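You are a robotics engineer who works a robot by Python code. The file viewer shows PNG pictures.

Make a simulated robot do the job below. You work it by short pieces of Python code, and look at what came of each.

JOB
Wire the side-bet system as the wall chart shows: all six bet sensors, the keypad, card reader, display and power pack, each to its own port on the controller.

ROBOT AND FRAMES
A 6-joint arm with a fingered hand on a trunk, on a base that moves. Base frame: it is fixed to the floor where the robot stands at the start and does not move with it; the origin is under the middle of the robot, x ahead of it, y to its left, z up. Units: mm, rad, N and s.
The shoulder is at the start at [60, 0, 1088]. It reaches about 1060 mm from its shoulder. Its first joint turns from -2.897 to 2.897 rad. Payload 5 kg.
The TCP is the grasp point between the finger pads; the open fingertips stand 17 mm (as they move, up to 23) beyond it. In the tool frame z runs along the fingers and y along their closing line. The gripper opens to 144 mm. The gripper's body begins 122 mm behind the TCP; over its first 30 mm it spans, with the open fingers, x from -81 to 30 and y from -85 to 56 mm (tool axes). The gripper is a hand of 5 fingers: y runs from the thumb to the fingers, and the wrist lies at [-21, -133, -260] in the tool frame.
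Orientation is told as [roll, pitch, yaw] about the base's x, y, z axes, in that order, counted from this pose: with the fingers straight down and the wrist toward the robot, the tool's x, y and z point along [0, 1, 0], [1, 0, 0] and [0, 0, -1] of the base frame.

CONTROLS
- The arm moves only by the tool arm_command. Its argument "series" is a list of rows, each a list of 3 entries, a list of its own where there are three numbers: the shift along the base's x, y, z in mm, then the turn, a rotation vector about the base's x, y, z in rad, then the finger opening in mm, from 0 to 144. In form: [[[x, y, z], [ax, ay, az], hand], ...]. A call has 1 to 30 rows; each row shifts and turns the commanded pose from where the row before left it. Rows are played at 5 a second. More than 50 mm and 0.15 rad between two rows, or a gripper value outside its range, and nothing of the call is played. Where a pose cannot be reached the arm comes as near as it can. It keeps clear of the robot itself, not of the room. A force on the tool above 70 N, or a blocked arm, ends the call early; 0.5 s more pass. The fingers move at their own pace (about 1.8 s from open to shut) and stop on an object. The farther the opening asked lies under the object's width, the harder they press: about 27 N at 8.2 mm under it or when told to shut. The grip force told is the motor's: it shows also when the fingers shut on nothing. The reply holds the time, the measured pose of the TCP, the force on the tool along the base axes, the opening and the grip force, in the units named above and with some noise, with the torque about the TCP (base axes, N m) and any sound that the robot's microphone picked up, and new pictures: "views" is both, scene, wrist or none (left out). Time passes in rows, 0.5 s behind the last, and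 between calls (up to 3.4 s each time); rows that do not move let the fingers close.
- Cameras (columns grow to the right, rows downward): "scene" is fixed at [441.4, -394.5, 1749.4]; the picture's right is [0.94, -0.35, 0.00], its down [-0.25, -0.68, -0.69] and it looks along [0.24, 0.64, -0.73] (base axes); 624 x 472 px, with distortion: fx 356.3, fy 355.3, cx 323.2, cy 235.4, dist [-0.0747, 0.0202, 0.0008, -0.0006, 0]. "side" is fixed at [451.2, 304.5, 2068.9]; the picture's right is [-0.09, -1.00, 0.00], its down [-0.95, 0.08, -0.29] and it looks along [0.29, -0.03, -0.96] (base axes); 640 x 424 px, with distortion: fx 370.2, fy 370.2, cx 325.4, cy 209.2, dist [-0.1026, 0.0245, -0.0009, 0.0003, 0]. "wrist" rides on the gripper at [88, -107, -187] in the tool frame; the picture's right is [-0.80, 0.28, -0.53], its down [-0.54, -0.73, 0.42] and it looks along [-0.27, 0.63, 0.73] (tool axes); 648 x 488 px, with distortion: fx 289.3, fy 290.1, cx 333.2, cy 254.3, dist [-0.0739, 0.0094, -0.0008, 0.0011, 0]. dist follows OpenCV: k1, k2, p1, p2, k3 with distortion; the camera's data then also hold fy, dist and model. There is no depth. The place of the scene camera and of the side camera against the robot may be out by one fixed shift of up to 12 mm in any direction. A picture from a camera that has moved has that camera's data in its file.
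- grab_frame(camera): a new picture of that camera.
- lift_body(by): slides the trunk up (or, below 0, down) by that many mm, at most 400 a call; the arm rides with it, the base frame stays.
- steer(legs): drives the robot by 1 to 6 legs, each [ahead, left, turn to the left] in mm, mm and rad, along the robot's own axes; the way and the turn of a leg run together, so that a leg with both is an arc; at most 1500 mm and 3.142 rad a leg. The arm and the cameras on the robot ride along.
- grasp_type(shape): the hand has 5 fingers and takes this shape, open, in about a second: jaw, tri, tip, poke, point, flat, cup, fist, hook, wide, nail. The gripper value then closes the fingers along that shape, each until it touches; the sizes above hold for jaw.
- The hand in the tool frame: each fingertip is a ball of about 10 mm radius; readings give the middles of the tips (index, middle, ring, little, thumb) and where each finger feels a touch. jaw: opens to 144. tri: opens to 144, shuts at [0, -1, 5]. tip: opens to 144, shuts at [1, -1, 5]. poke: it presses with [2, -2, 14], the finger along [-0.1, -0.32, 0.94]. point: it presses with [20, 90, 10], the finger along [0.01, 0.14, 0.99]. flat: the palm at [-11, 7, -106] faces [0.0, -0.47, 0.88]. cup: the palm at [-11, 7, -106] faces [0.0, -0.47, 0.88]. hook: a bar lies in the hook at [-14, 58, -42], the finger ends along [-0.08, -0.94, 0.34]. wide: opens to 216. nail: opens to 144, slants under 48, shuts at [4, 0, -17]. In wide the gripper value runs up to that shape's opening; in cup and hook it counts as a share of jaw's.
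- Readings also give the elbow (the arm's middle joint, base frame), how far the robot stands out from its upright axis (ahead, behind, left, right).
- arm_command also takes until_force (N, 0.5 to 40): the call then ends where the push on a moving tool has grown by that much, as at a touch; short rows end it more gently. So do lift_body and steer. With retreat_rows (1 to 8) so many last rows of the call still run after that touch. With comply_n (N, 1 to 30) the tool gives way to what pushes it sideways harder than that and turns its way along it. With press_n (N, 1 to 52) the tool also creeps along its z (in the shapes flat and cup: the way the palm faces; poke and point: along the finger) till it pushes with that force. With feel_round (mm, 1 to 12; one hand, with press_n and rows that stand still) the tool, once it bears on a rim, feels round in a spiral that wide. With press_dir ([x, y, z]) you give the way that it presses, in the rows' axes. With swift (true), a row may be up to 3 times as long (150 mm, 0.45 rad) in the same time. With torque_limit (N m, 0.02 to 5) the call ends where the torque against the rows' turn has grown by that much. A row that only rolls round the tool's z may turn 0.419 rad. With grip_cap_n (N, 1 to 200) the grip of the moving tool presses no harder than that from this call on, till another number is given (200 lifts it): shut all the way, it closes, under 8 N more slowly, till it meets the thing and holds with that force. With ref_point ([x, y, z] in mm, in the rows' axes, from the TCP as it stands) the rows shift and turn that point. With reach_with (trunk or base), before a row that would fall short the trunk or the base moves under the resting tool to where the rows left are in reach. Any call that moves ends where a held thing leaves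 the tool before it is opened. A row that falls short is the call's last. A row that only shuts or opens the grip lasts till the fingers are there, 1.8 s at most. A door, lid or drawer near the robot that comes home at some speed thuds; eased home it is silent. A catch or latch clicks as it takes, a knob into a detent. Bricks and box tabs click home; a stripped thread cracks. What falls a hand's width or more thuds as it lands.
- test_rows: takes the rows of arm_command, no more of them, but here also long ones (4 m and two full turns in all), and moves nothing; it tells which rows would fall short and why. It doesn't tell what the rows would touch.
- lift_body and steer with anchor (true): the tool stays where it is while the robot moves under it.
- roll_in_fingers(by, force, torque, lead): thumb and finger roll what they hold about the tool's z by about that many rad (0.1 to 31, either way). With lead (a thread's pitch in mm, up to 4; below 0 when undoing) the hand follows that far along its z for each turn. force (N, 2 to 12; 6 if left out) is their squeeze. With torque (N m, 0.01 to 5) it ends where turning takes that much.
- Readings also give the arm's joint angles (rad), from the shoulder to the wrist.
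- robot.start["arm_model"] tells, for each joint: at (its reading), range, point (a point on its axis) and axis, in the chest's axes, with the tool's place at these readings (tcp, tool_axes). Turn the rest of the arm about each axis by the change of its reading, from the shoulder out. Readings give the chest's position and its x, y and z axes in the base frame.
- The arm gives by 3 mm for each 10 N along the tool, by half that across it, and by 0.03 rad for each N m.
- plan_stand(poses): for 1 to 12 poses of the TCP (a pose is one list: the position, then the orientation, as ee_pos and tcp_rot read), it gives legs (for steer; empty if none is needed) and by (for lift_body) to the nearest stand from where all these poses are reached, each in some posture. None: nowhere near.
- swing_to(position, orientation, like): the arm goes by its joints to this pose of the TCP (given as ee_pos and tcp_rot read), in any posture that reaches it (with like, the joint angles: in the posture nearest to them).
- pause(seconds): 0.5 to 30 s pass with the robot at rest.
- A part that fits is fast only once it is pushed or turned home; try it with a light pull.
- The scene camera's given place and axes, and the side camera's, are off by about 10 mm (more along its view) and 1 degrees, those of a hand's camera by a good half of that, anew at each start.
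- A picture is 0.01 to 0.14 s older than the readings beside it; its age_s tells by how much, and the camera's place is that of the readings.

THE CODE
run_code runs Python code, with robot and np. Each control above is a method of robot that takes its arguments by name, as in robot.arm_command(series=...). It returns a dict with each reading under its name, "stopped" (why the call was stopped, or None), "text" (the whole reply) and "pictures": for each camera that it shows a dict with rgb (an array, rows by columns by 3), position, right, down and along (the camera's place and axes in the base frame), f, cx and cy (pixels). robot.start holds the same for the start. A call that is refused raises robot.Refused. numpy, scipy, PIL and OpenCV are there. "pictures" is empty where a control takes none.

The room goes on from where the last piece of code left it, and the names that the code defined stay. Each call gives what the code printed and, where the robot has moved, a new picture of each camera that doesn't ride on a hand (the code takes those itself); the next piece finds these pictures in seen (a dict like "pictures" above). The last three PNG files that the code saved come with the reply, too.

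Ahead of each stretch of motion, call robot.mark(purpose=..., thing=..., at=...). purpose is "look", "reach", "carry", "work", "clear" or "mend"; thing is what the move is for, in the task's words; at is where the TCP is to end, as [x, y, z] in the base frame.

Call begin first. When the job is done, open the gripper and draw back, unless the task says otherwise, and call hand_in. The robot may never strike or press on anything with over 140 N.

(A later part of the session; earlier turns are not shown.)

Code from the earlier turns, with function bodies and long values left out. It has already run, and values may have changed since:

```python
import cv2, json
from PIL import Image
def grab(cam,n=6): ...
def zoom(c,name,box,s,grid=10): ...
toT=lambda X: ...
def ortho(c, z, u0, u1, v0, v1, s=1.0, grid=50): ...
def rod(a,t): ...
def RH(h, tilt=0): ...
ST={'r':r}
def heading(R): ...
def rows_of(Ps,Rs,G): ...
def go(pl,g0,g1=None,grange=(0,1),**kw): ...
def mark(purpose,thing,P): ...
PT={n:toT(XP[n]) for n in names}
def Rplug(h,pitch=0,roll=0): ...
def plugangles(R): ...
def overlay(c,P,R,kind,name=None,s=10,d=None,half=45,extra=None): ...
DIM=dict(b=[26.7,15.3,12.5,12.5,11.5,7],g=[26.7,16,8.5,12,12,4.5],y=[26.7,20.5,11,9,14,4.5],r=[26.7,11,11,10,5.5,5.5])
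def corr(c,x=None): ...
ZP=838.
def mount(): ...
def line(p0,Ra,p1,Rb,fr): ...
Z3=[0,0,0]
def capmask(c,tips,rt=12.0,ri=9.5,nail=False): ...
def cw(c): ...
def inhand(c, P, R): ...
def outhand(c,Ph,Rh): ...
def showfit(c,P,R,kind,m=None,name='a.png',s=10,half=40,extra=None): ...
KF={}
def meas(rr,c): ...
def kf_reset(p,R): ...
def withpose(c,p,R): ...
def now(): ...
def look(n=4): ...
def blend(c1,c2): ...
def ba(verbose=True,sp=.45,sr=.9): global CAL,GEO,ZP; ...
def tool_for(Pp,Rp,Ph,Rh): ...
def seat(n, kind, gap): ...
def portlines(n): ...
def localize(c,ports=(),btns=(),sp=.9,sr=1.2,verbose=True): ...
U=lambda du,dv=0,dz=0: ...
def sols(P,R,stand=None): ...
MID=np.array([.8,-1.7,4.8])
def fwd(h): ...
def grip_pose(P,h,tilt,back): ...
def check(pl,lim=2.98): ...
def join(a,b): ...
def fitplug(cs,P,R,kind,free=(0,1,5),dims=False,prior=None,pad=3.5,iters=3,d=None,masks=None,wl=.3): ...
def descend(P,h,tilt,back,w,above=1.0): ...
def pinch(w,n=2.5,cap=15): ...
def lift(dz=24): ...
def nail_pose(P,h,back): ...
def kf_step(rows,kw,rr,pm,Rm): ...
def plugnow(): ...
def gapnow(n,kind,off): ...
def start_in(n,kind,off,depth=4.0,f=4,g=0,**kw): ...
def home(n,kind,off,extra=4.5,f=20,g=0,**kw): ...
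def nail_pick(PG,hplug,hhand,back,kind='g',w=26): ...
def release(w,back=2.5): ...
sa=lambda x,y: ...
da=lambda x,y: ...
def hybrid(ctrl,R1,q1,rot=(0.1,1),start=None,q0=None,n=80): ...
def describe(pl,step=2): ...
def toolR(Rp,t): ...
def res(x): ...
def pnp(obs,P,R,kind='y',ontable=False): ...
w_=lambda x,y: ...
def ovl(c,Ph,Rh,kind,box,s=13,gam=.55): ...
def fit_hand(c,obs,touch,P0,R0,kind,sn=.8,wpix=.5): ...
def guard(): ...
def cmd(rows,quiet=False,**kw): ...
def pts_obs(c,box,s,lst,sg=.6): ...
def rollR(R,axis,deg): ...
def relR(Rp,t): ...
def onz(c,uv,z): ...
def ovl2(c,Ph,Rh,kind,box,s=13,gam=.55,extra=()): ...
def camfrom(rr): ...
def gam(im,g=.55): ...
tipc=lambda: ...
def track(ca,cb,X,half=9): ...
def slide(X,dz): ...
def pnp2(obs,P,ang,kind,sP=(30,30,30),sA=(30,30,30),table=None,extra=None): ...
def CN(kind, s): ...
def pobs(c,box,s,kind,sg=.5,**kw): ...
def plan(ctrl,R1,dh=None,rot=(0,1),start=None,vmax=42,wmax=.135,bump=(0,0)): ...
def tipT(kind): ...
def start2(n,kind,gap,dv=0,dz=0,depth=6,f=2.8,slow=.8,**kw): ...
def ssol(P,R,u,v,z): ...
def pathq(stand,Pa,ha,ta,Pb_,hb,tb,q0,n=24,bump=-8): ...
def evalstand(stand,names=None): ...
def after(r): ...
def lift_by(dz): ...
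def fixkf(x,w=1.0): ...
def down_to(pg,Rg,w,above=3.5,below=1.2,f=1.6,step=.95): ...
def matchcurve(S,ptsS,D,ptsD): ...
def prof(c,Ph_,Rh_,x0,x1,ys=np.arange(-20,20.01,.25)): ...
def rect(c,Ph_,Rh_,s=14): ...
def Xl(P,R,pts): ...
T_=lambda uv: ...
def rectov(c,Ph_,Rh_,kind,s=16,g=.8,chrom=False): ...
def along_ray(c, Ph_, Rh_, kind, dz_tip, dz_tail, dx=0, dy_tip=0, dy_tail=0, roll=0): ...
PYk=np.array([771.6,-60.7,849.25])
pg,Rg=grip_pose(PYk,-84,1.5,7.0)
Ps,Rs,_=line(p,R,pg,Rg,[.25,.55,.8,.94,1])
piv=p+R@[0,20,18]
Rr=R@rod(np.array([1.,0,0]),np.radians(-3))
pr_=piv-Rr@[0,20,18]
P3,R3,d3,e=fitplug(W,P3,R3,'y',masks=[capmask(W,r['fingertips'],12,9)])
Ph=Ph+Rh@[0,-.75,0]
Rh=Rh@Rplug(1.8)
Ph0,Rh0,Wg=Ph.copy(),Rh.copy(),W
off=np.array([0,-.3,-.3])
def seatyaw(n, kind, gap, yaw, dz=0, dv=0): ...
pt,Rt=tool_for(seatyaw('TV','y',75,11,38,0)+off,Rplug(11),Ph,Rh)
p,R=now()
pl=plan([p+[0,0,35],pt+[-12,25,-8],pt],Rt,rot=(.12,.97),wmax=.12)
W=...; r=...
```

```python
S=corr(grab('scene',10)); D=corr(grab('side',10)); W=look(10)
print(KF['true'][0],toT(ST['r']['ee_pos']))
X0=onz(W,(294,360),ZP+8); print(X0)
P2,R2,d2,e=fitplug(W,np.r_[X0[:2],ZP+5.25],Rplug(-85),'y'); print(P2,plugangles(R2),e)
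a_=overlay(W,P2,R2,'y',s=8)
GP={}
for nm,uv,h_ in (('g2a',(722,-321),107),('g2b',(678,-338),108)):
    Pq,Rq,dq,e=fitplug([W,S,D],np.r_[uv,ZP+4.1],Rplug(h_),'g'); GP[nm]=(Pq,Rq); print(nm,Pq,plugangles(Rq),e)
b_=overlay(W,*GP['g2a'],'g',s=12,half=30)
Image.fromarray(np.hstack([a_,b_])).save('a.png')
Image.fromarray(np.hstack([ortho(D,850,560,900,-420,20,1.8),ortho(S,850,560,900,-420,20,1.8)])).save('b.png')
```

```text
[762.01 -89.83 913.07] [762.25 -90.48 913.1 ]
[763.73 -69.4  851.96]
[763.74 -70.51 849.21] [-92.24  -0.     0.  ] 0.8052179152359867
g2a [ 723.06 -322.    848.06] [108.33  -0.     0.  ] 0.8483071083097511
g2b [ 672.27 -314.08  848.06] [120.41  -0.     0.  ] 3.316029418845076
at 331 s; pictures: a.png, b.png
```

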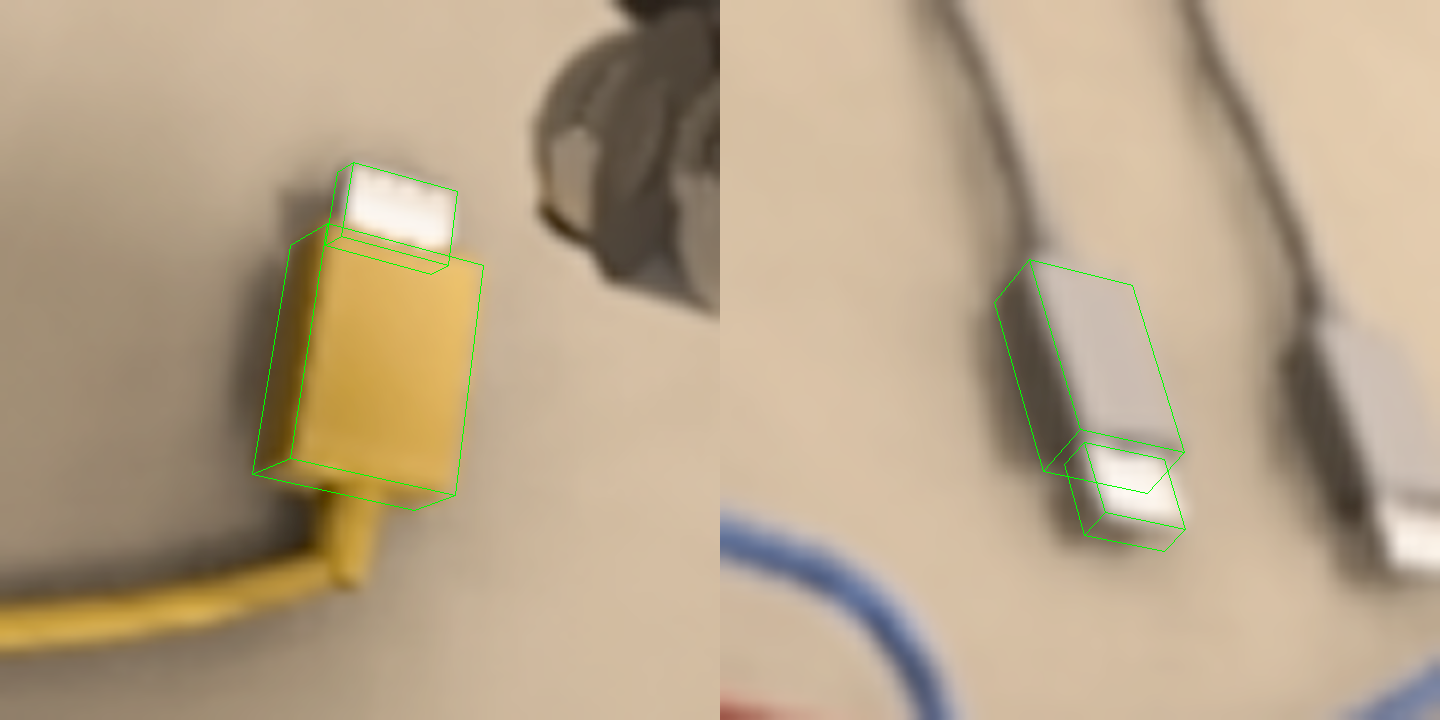

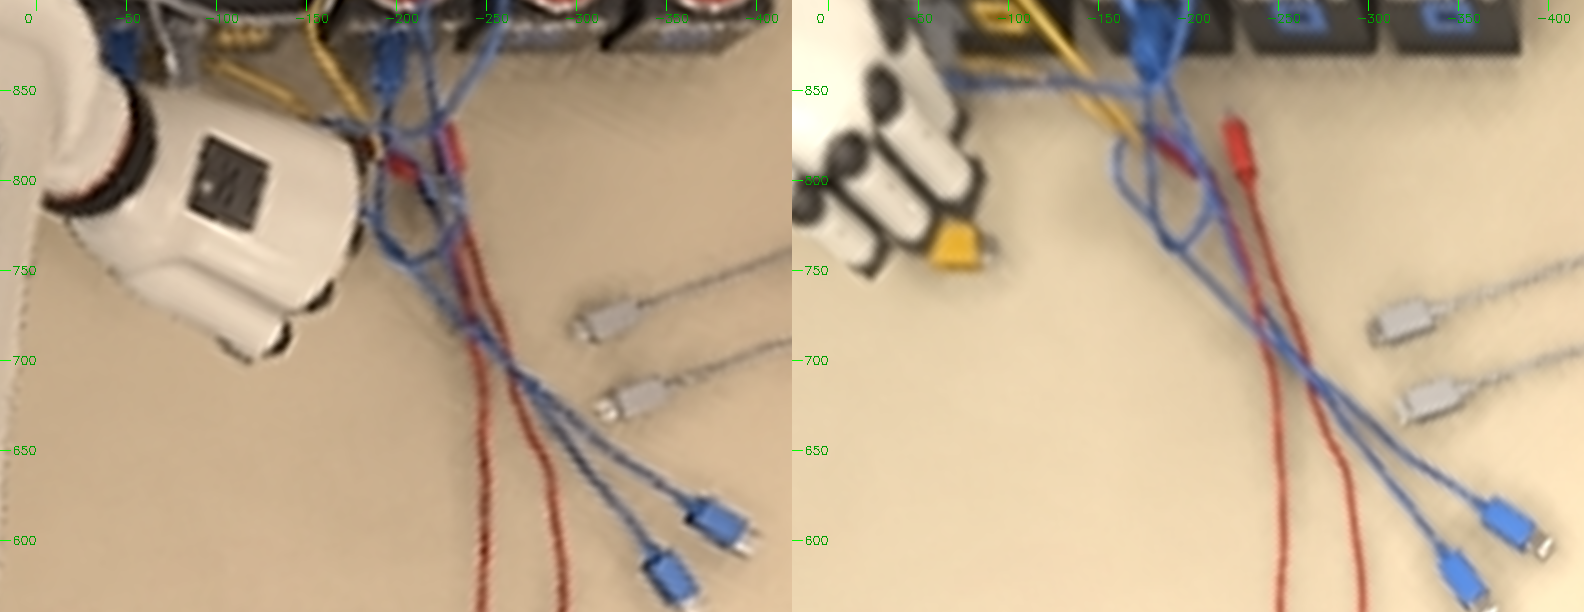

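```python
def gpose(P,h,tilt,back,roll=-1.5,z=858.5):
    Rg=RH(h,tilt)@rod(np.array([1.,0,0]),np.radians(roll)); Pg=np.array(P,float)-back*fwd(h); pg=Pg-Rg@MID; pg[2]=z; return pg,Rg
PYk=P2.copy(); pg,Rg=gpose(PYk,-91,9,5.5); p,R=now(); pa=pg+[0,0,16]
pl=plan([p+[0,8,-6],pa+[0,0,16],pa],Rg,rot=(0,.93))
t_=robot.test_rows(series=rows_of(pl[0],pl[1],[28]*len(pl[0]))); print(t_['text'][:22])
if check(pl) and t_['text'].startswith('every'):
    mark('mend','display lead plug that slipped',pg)
    r=go(pl,0,28,grange=(0,.45)); print(r['fingertips'])
    W=look(10); P3,R3,d3,e=fitplug(W,PYk,R2,'y',masks=[capmask(W,r['fingertips'])]); print(P3,plugangles(R3),e); overlay(W,P3,R3,'y','a.png',s=8)
```

```text
every row is in reach

rows 12 maxerr 0.0 max dq 0.10 qmax [ 0.21  0.62  1.71 -1.2   2.6   1.93] qmin [ 0.13  0.19  1.19 -1.34  1.65  1.39] end [ 0.21  0.62  1.19 -1.32  2.59  1.93]
t 333.4 stop None | tcp [762.34 -63.06 873.69] h -91.04 z-axis [-1.63 -9.08] | [-0.1, 1.1, -0.3] [0.0, 0.02, -0.03] 29.1 0.0 q [ 0.21  0.61  1.2  -1.3   2.57  1.95]
    ["joints allow a turn about the tool's z of: [1.047, -2.618]"]
[[0.1, 22.7, 4.7], [-12.3, -5.2, -66.5], [-35.7, -9.7, -78.2], [-51.0, -12.0, -87.7], [-0.1, -25.0, 4.0]]
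[763.94 -70.26 849.21] [-93.67  -0.     0.  ] 1.0749452616663404
at 333 s; pictures: scene, side, a.png
```

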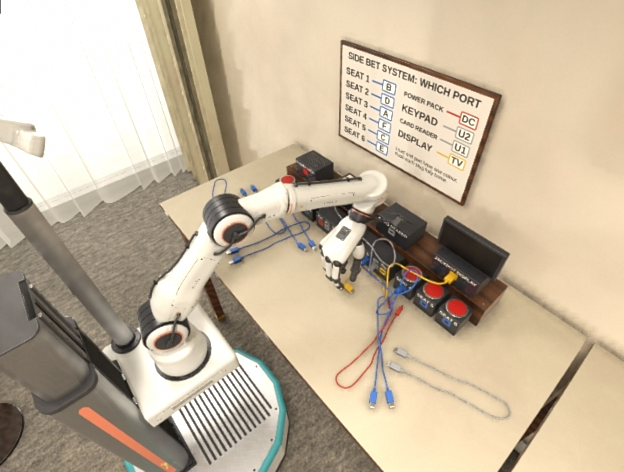

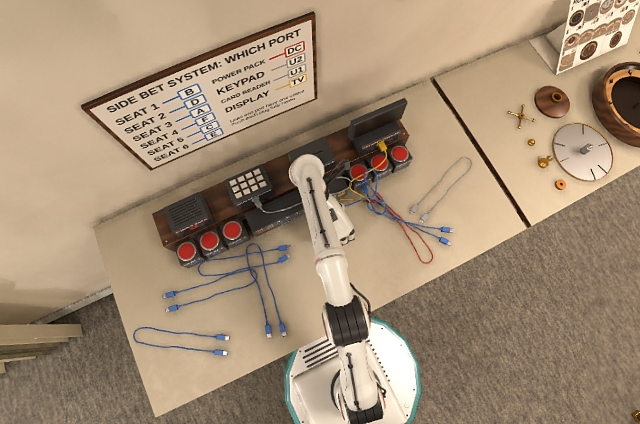

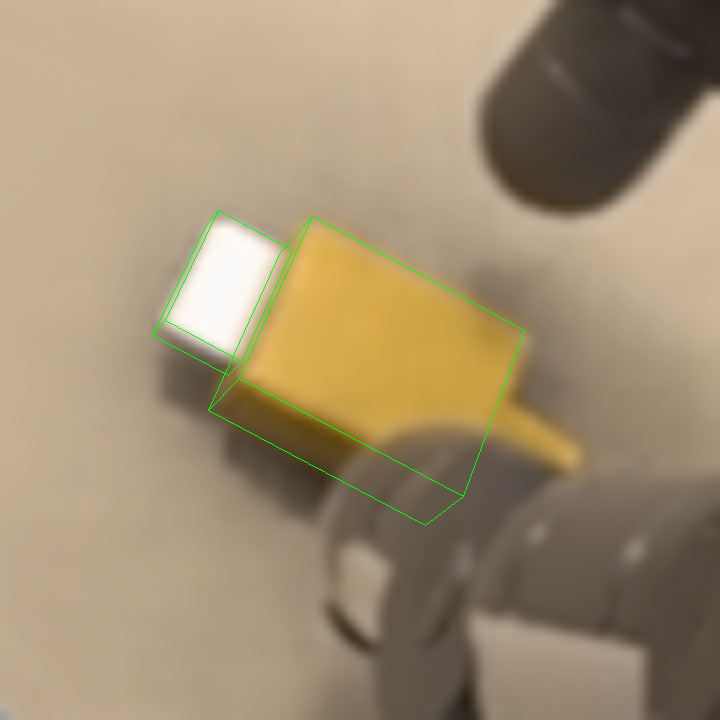

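```python
pg,Rg=gpose((763.8,-70.4,849),-92.5,9,5.3)
p,R=now(); Ps,Rs,_=line(p,R,pg,Rg,[.3,.65,.9,1]); Ps[1:,:2]=p[:2]+(pg[:2]-p[:2])*np.array([.6,1,1,1])[:,None]
r=cmd(rows_of(Ps,Rs,[28,28,24.5,24.5,24.5]),until_force=4)
r=cmd([[Z3,Z3,24.5]]*2+[[Z3,Z3,0]]*2,press_n=6,press_dir=[0,0,-1],grip_cap_n=12); print(r['fingertips'],toT(r['wrist_force']))
W=look(8); P3,R3,d3,e=fitplug(W,P3,R3,'y',masks=[capmask(W,r['fingertips'],12,9)]); Ph,Rh=inhand(W,P3,R3); print(P3,plugangles(R3),e,Ph)
a_=rectov(W,Ph,Rh,'y')
PG=GP['g2a'][0]; hG=-71.7
tgt=PG+fwd(hG)*3.5; tgt[2]=ZP+8.2+5.25+12
pt,Rt=tool_for(tgt,Rplug(hG),Ph,Rh); p,R=now()
pl=plan([p+[-10,0,45],[690,-130,925],[690,-250,925],pt+[-5,8,28],pt],Rt,vmax=32)
if check(pl):
    mark('mend','display lead plug: rest it on the grey plug to deepen the pinch',pt-[0,0,16])
    r=go(pl,0); print(r['fingertips'])
    W=look(10); Image.fromarray(np.hstack([a_,rectov(W,Ph,Rh,'y')])).save('a.png')
    Image.fromarray(cv2.resize(gam(W['rgb'],.8),None,fx=1.6,fy=1.6,interpolation=cv2.INTER_CUBIC)).save('c.png')
    overlay(W,*GP['g2a'],'g','b.png')
```

```text
t 335.1 stop stopped in row 4: the force on the tool changed by as much as was asked; the commanded pose now lies on the row's line, as far along as the tool got | tcp [762.05 -63.18 859.69] h -92.41 z-axis [-1.9  -8.88] | [-0.6, 0.1, 3.0] [0.03, -0.03, -0.01] 21.0 4.7 q [ 0.22  0.63  1.21 -1.26  2.54  2.  ]
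    ['touch: [[0.4, 10.1, 9.4], -, -, -, [-1.0, -11.5, 7.6]]', "joints allow a turn about the tool's z of: [1.047, -2.618]", "stopped in row 4: the force on the tool changed by as much as was asked; the commanded pose now lies on the row's line, as far along as the tool got"]
t 336.9 stop None | tcp [762.11 -63.15 857.16] h -92.47 z-axis [-1.89 -8.89] | [0.3, 0.0, 6.9] [-0.01, -0.01, -0.01] 19.4 11.8 q [ 0.22  0.63  1.21 -1.25  2.52  2.01]
    ['mean force: [0.72, 0.32, 4.38]', 'touch: [[0.6, 9.2, 5.1], -, -, -, [0.6, -10.8, 5.8]]', "joints allow a turn about the tool's z of: [0.873, -2.618]"]
[[1.9, 17.5, 5.0], [-12.7, -3.1, -82.0], [-36.1, -7.1, -91.0], [-53.7, -8.5, -98.9], [0.7, -19.1, 3.7]] [ 0.28 -0.11  6.9 ]
[761.68 -70.61 849.21] [-90.23  -0.     0.  ] 1.2642396905648117 [ 6.09  0.04 10.33]
rows 12 maxerr 0.0 max dq 0.06 qmax [ 0.55  0.69  1.29 -1.25  2.55  2.01] qmin [ 0.22  0.5   1.05 -1.39  2.18  1.58] end [ 0.55  0.69  1.06 -1.35  2.18  1.6 ]
t 339.8 stop None | tcp [ 722.1  -318.02  877.15] h -73.89 z-axis [ 1.02 -8.94] | [0.2, 1.0, -0.8] [0.0, -0.02, 0.03] 19.0 12.1 q [ 0.56  0.69  1.07 -1.34  2.17  1.6 ]
    ['touch: [[1.3, 9.9, 6.9], -, -, -, [-0.2, -10.3, 7.7]]', "joints allow a turn about the tool's z of: [0.524, -1.92]"]
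[[1.9, 17.5, 5.0], [-11.8, -3.9, -83.5], [-36.3, -5.8, -92.2], [-51.9, -7.1, -100.2], [0.9, -19.2, 4.3]]
at 340 s; pictures: scene, side, a.png, c.png, b.png
```

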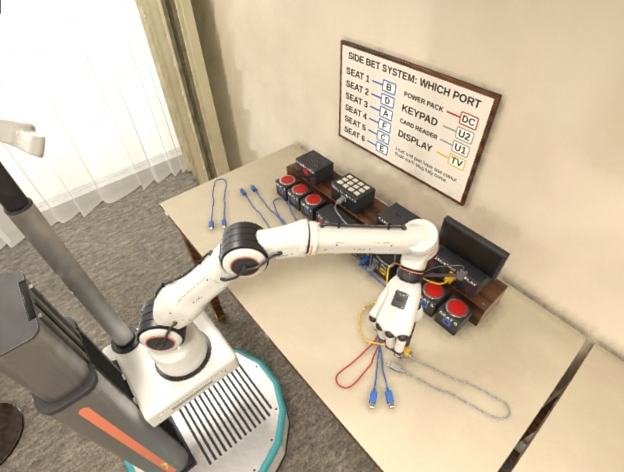

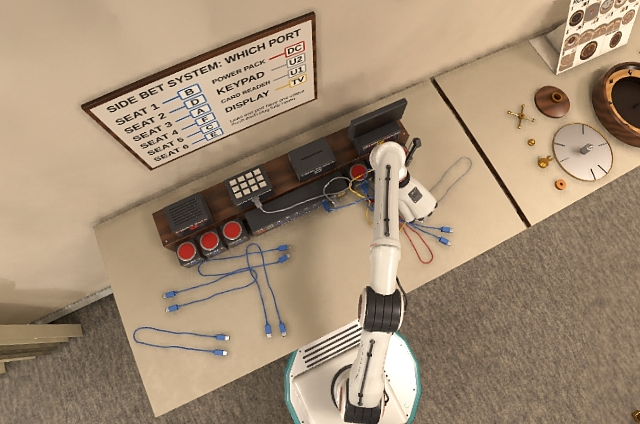

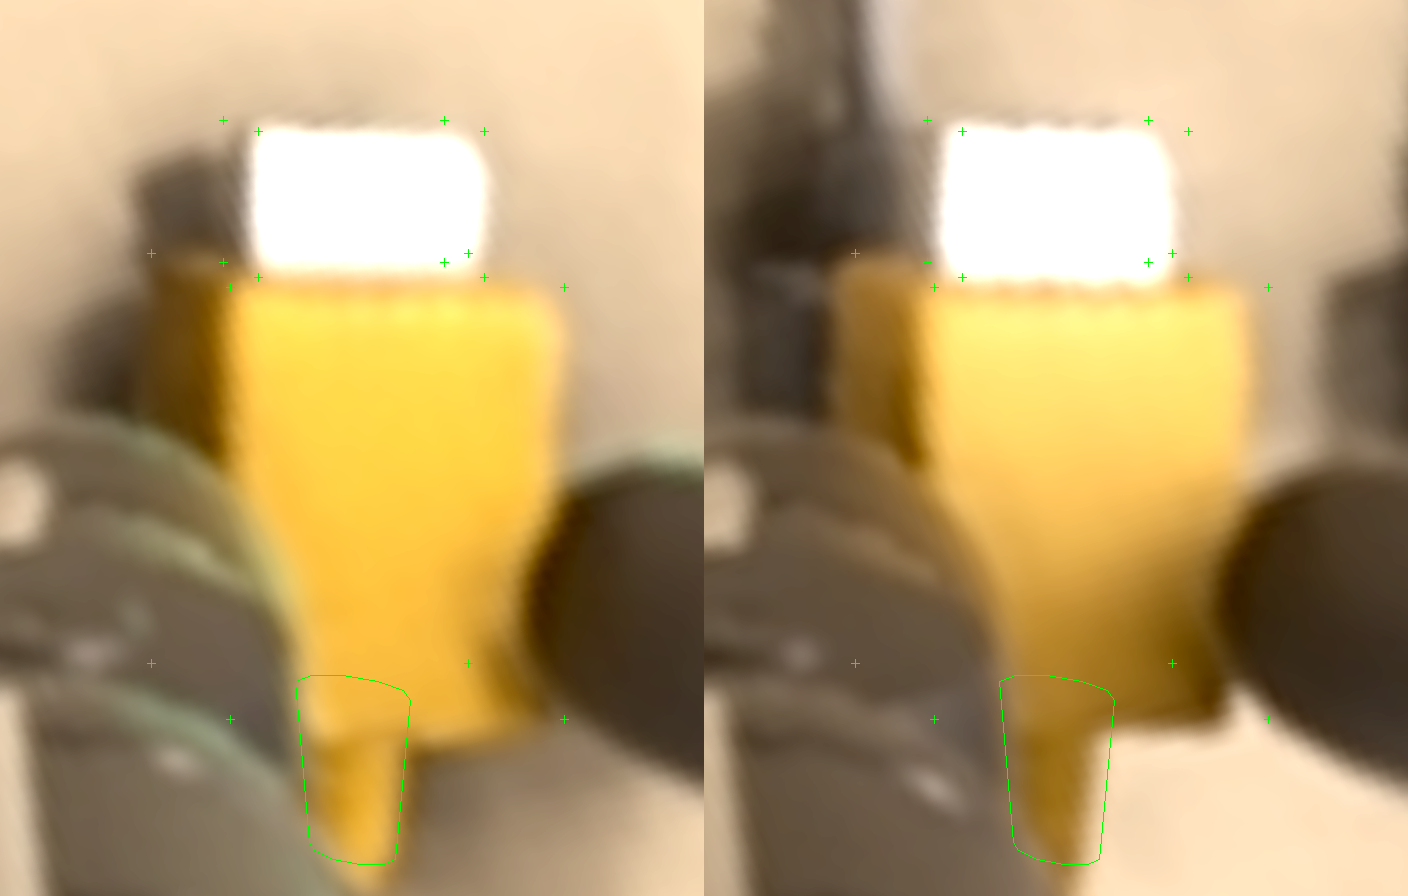

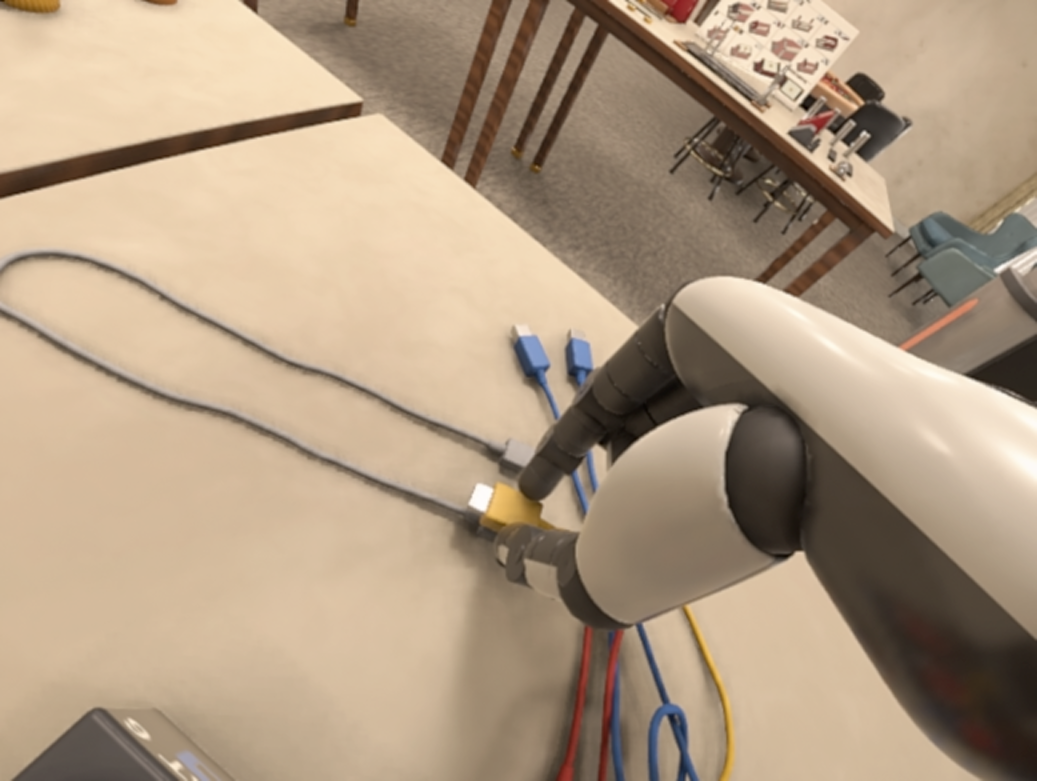

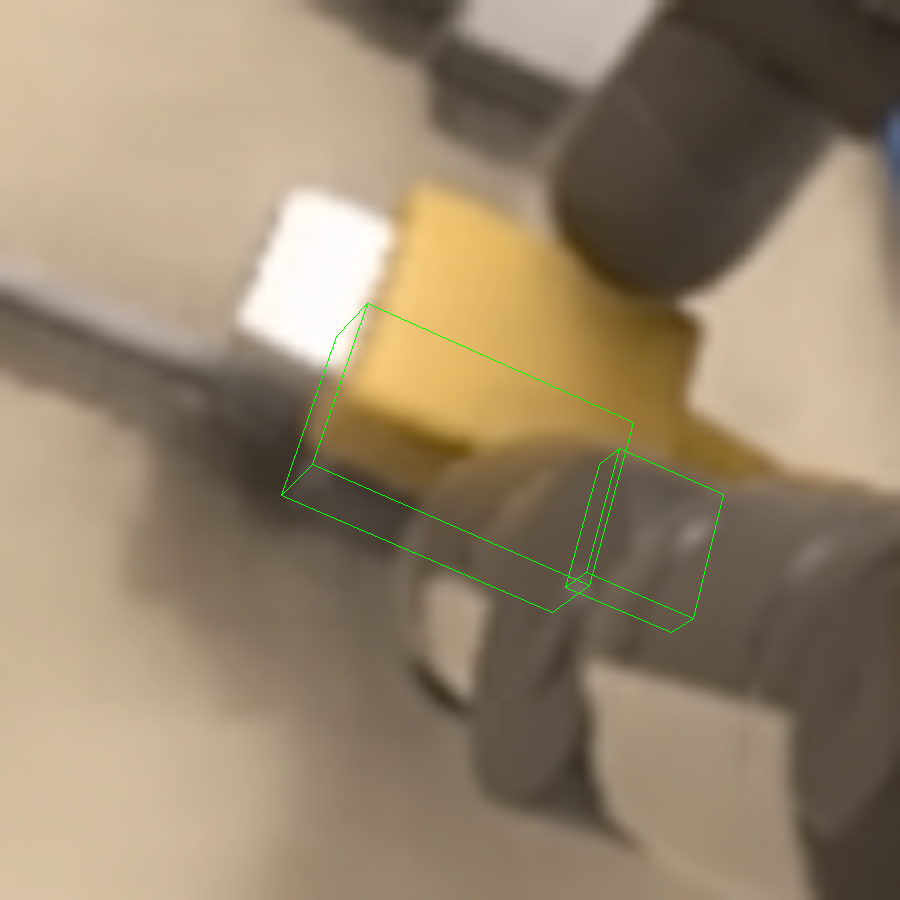

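```python
p,R=now(); side=R[:,1]*[1,1,0]
rows=[[U(*(side*.9+[0,0,-4])),Z3,0],[U(0,0,-4.5),Z3,0],[U(0,0,-2.5),Z3,0]]
r=cmd(rows,until_force=3); z0=now()[0][2]
r=cmd([[U(0,0,-1.2),Z3,0]]*6,until_force=11,grip_cap_n=3); print(r['fingertips'],toT(r['wrist_force']),now()[0][2]-z0,KF['true'][0])
W=look(10); Image.fromarray(np.hstack([rectov(W,Ph,Rh,'y'),rectov(W,Ph,Rh,'y',chrom=True)])).save('a.png')
S=corr(grab('scene',10)); zoom(gam(S['rgb'],.9),'b.png',(375,325,435,380),16)
```

```text
t 341.2 stop stopped in row 3: the force on the tool changed by as much as was asked; the commanded pose now lies on the row's line, as far along as the tool got | tcp [ 721.62 -318.35  869.67] h -73.84 z-axis [ 1.05 -8.91] | [0.2, 0.0, 1.2] [-0.01, 0.01, -0.03] 19.4 12.3 q [ 0.56  0.7   1.08 -1.33  2.14  1.63]
    ['touch: [[0.8, 9.5, 5.8], -, -, -, [0.5, -11.1, 6.8]]', "joints allow a turn about the tool's z of: [0.524, -1.92]", "stopped in row 3: the force on the tool changed by as much as was asked; the commanded pose now lies on the row's line, as far along as the tool got"]
t 342.9 stop None | tcp [ 721.85 -318.15  861.29] h -73.81 z-axis [ 1.07 -8.88] | [-0.9, 0.6, -0.4] [0.02, 0.0, 0.0] 16.9 2.9 q [ 0.56  0.7   1.1  -1.31  2.12  1.65]
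    ['touch: [[1.2, 9.3, 5.2], -, -, -, [0.4, -11.2, 4.5]]', "joints allow a turn about the tool's z of: [0.524, -1.92]"]
[[1.1, 17.6, 6.1], [-12.3, -5.1, -77.5], [-36.1, -7.9, -86.6], [-52.1, -9.9, -95.1], [1.6, -19.4, 4.1]] [-0.62  0.88 -0.4 ] -8.379661980727406 [ 722.14 -317.88  860.67]
at 343 s; pictures: scene, side, a.png, b.png
```

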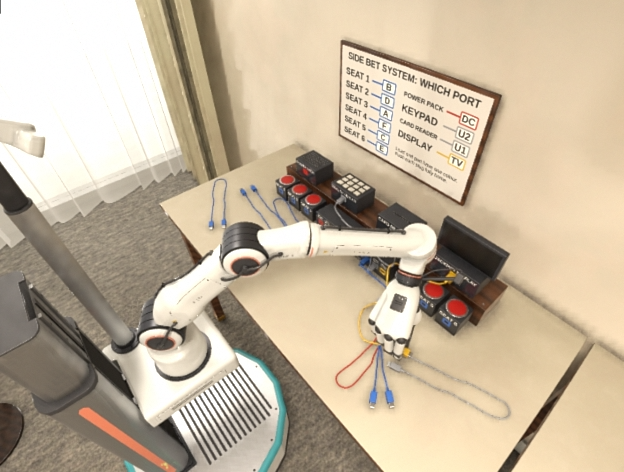

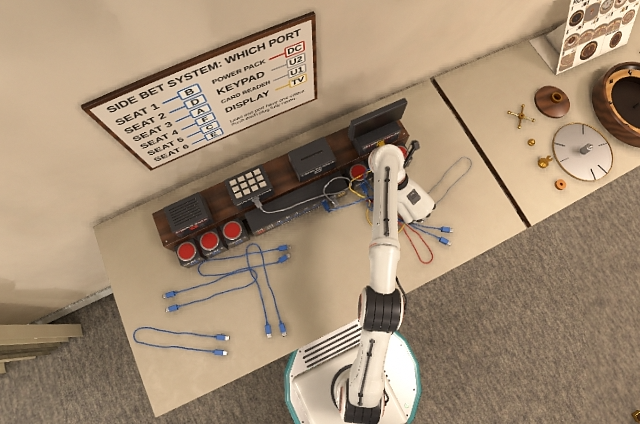

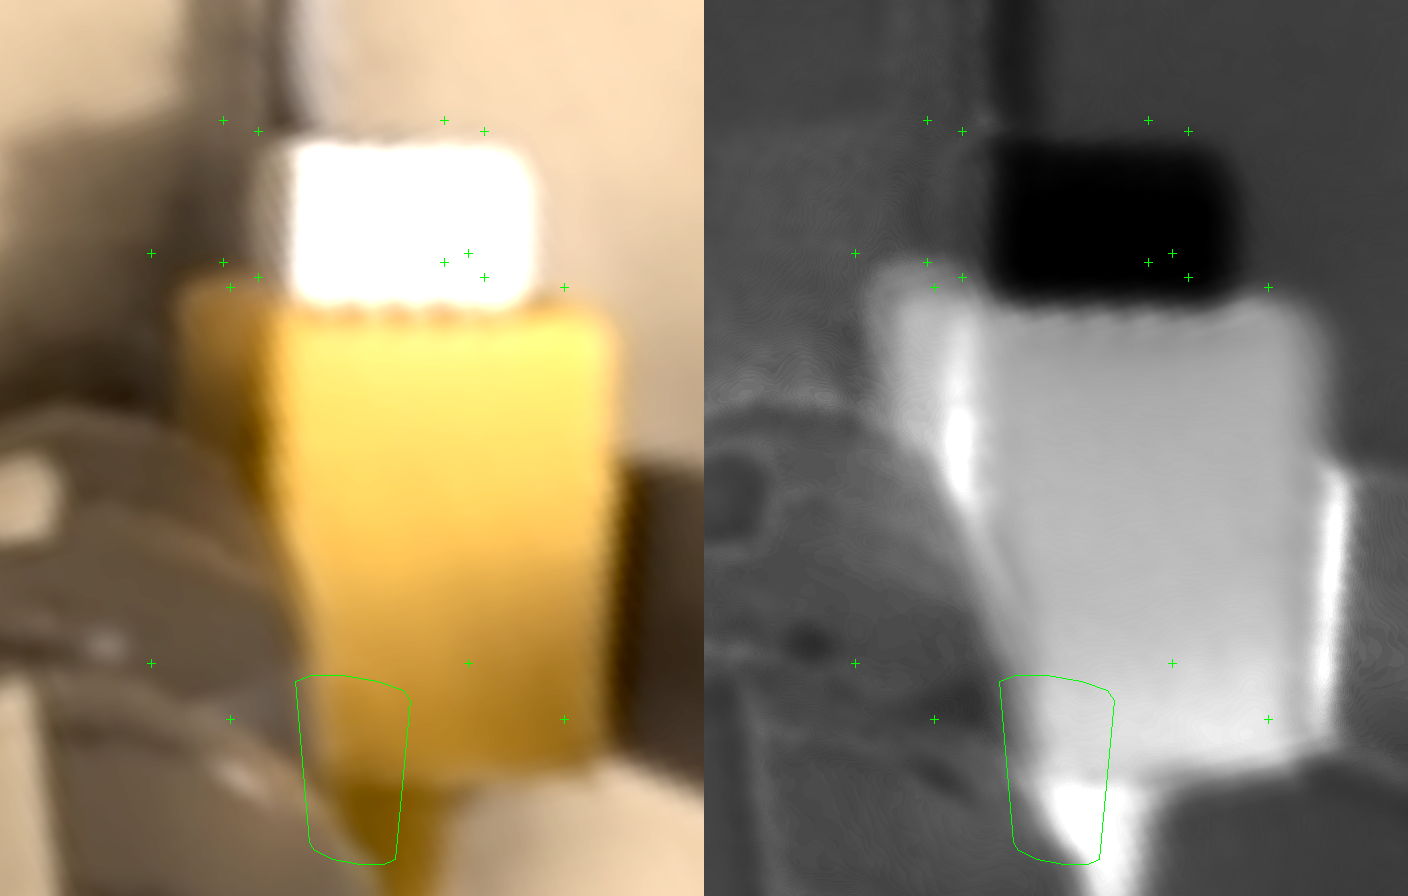

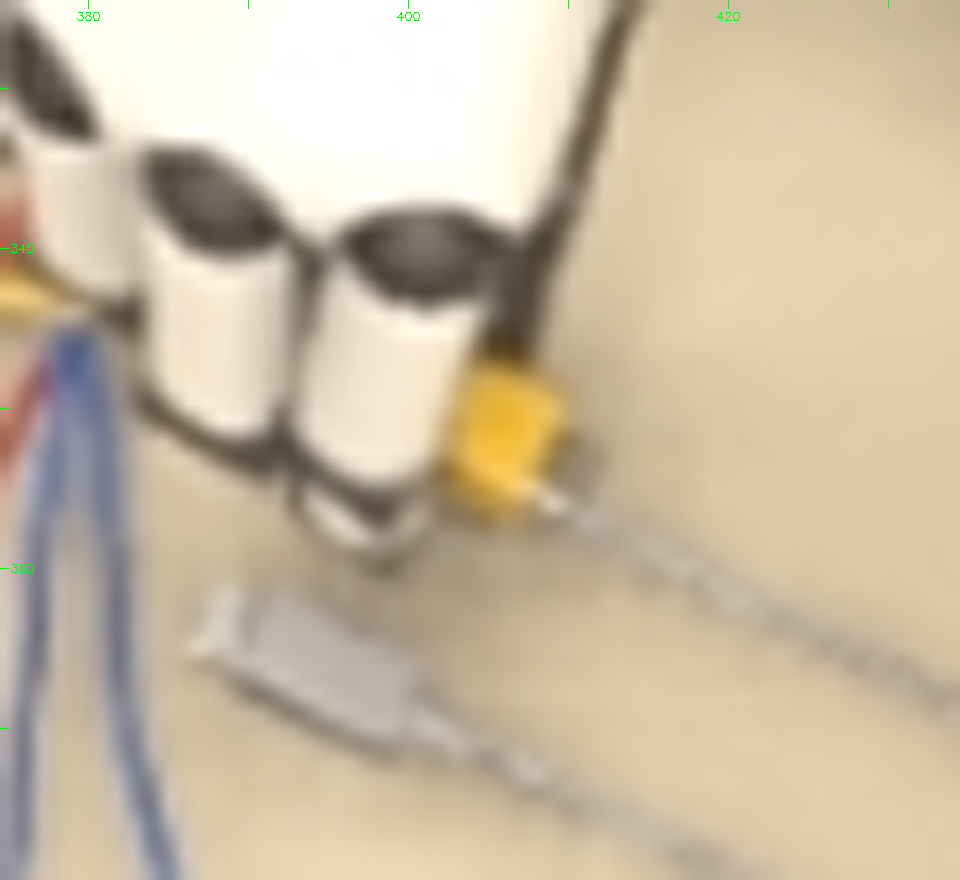

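```python
r=cmd([[Z3,Z3,0]]*3,press_n=2.5,press_dir=[0,0,-1],grip_cap_n=16); print(r['fingertips'],toT(r['wrist_force']),KF['true'][0],toT(r['ee_pos']))
W=look(16)
P0_,R0_=outhand(W,Ph,Rh); P0_[2]=ZP+8.2+5.25
P3,R3,d3,e=fitplug(W,P0_,Rplug(plugangles(R0_)[0]),'y',masks=[capmask(W,r['fingertips'],12,6)]); Ph,Rh=inhand(W,P3,R3); print(P3,plugangles(R3),e,Ph)
Image.fromarray(np.hstack([rectov(W,Ph,Rh,'y'),rectov(W,Ph,Rh,'y',chrom=True)])).save('a.png')
S=corr(grab('scene',16)); D=corr(grab('side',16)); Image.fromarray(np.hstack([overlay(S,P3,R3,'y',s=22,half=15),overlay(D,P3,R3,'y',s=22,half=15)])).save('b.png')
```

```text
t 344.2 stop None | tcp [ 721.82 -317.86  859.92] h -73.78 z-axis [ 1.08 -8.87] | [0.2, 1.4, 2.7] [0.01, -0.03, -0.03] 15.7 15.9 q [ 0.56  0.7   1.1  -1.31  2.12  1.66]
    ['mean force: [0.34, -0.17, 1.23]', 'touch: [[1.3, 9.0, 4.6], -, -, -, [1.3, -12.3, 4.3]]', "joints allow a turn about the tool's z of: [0.698, -1.92]"]
[[1.1, 14.9, 4.9], [-12.1, -2.2, -83.1], [-36.1, -7.3, -91.8], [-52.2, -8.2, -99.9], [1.0, -17.9, 4.2]] [0.69 1.24 2.7 ] [ 721.77 -317.41  859.92] [ 722.   -317.12  859.7 ]
[ 724.09 -324.07  857.41] [-71.86  -0.     0.  ] 1.4495279954326876 [ 6.57 -0.45  3.55]
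at 344 s; pictures: scene, side, a.png, b.png
```

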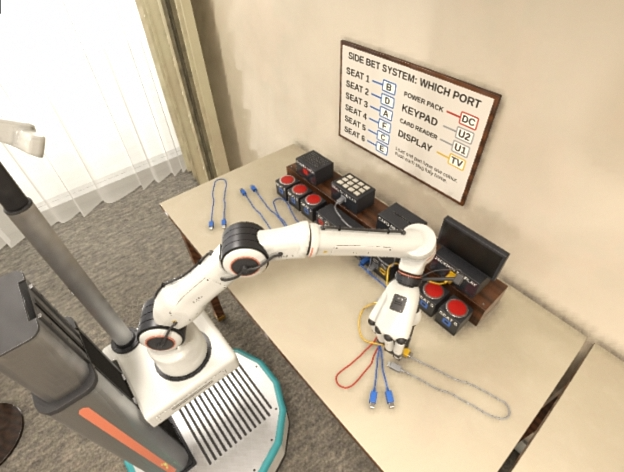

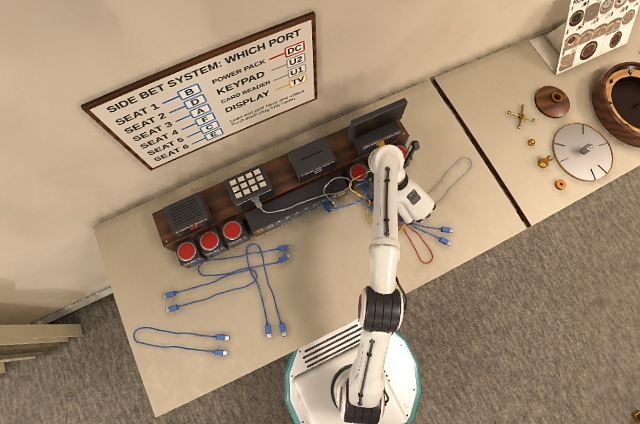

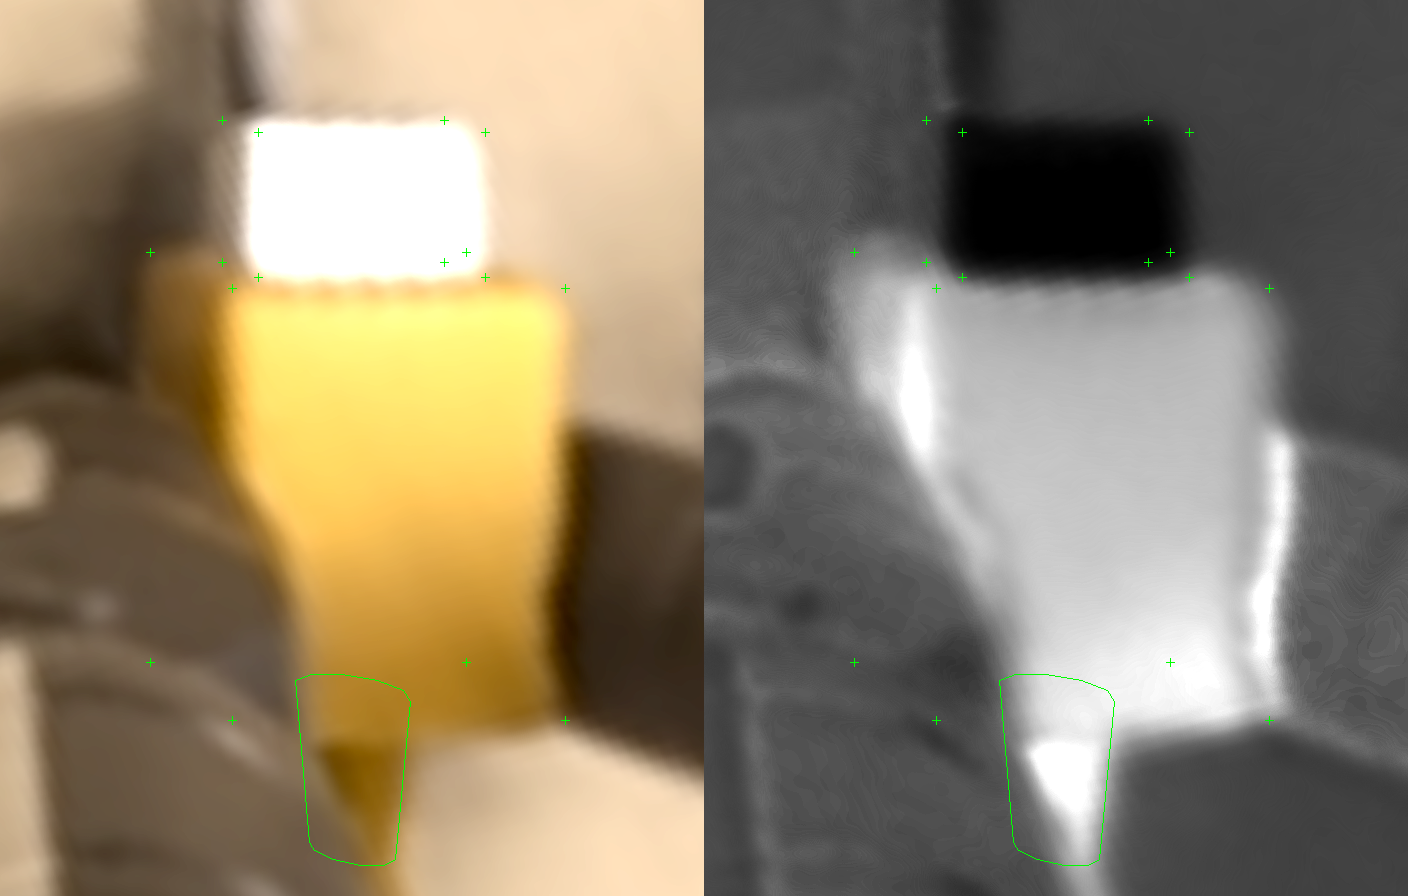

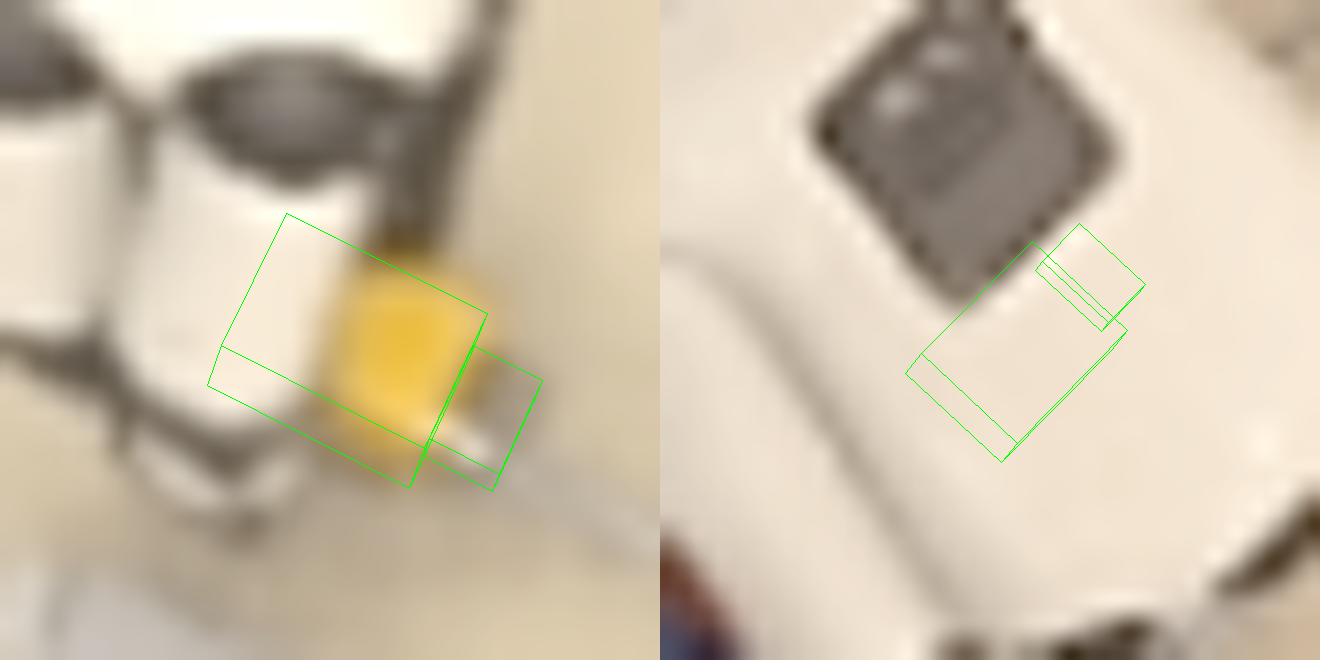

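```python
Ph=Ph+Rh@[.2,.1,0]; Ph0,Rh0,Wg=Ph.copy(),Rh.copy(),W
pt,Rt=tool_for(seatyaw('TV','y',75,10,40,0)+off,Rplug(10),Ph,Rh); p,R=now(); print(pt,heading(Rt))
pl=plan([p+[-3,3,50],[685,-270,925],[680,-130,925],pt+[-35,0,2],pt],Rt,rot=(.1,.95),vmax=36)
if check(pl):
    mark('carry','display lead plug to port TV',tool_for(seat('TV','y',-9),Rplug(4),Ph,Rh)[0])
    r=go(pl,0); print(r['fingertips'])
    W=look(14); Image.fromarray(cv2.resize(gam(W['rgb'],.7),None,fx=1.6,fy=1.6,interpolation=cv2.INTER_CUBIC)).save('c.png')
    Image.fromarray(np.hstack([rectov(W,Ph,Rh,'y'),rectov(W,Ph,Rh,'y',chrom=True)])).save('a.png')
    Wl,x=localize(W,['CR','TV','E','D'],['bt4','bt5'])
```

```text
[ 767.3  -114.15  920.66] 8.117012011526045
rows 14 maxerr 0.0 max dq 0.16 qmax [ 0.56  0.7   1.99 -1.    2.16  1.66] qmin [ 0.27 -0.08  1.09 -1.33  1.08  1.27] end [ 0.27 -0.02  1.94 -1.    1.08  1.27]
t 347.4 stop None | tcp [ 767.19 -113.73  920.33] h 8.13 z-axis [ 8.87 -0.12] | [0.4, 0.8, -0.1] [-0.03, 0.03, 0.03] 15.7 16.6 q [ 0.27 -0.02  1.94 -1.    1.09  1.27]
    ['touch: [[0.8, 9.6, 5.5], -, -, -, [0.9, -12.3, 4.4]]', "joints allow a turn about the tool's z of: [2.967, -0.698]"]
[[1.1, 14.9, 4.9], [-11.7, -3.9, -82.8], [-35.8, -6.3, -92.0], [-52.6, -7.2, -100.0], [1.0, -17.9, 4.2]]
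loc [-0.21  0.55 -0.06  0.12  0.03  0.09] {'CR': [-0.0, -0.1], 'TV': [-0.6, 1.3], 'E': [0.4, 0.3], 'D': [0.2, -0.1], 'bt4': [0.9, 2.4], 'bt5': [-0.3, 0.4]}
at 347 s; pictures: scene, side, c.png, a.png
```

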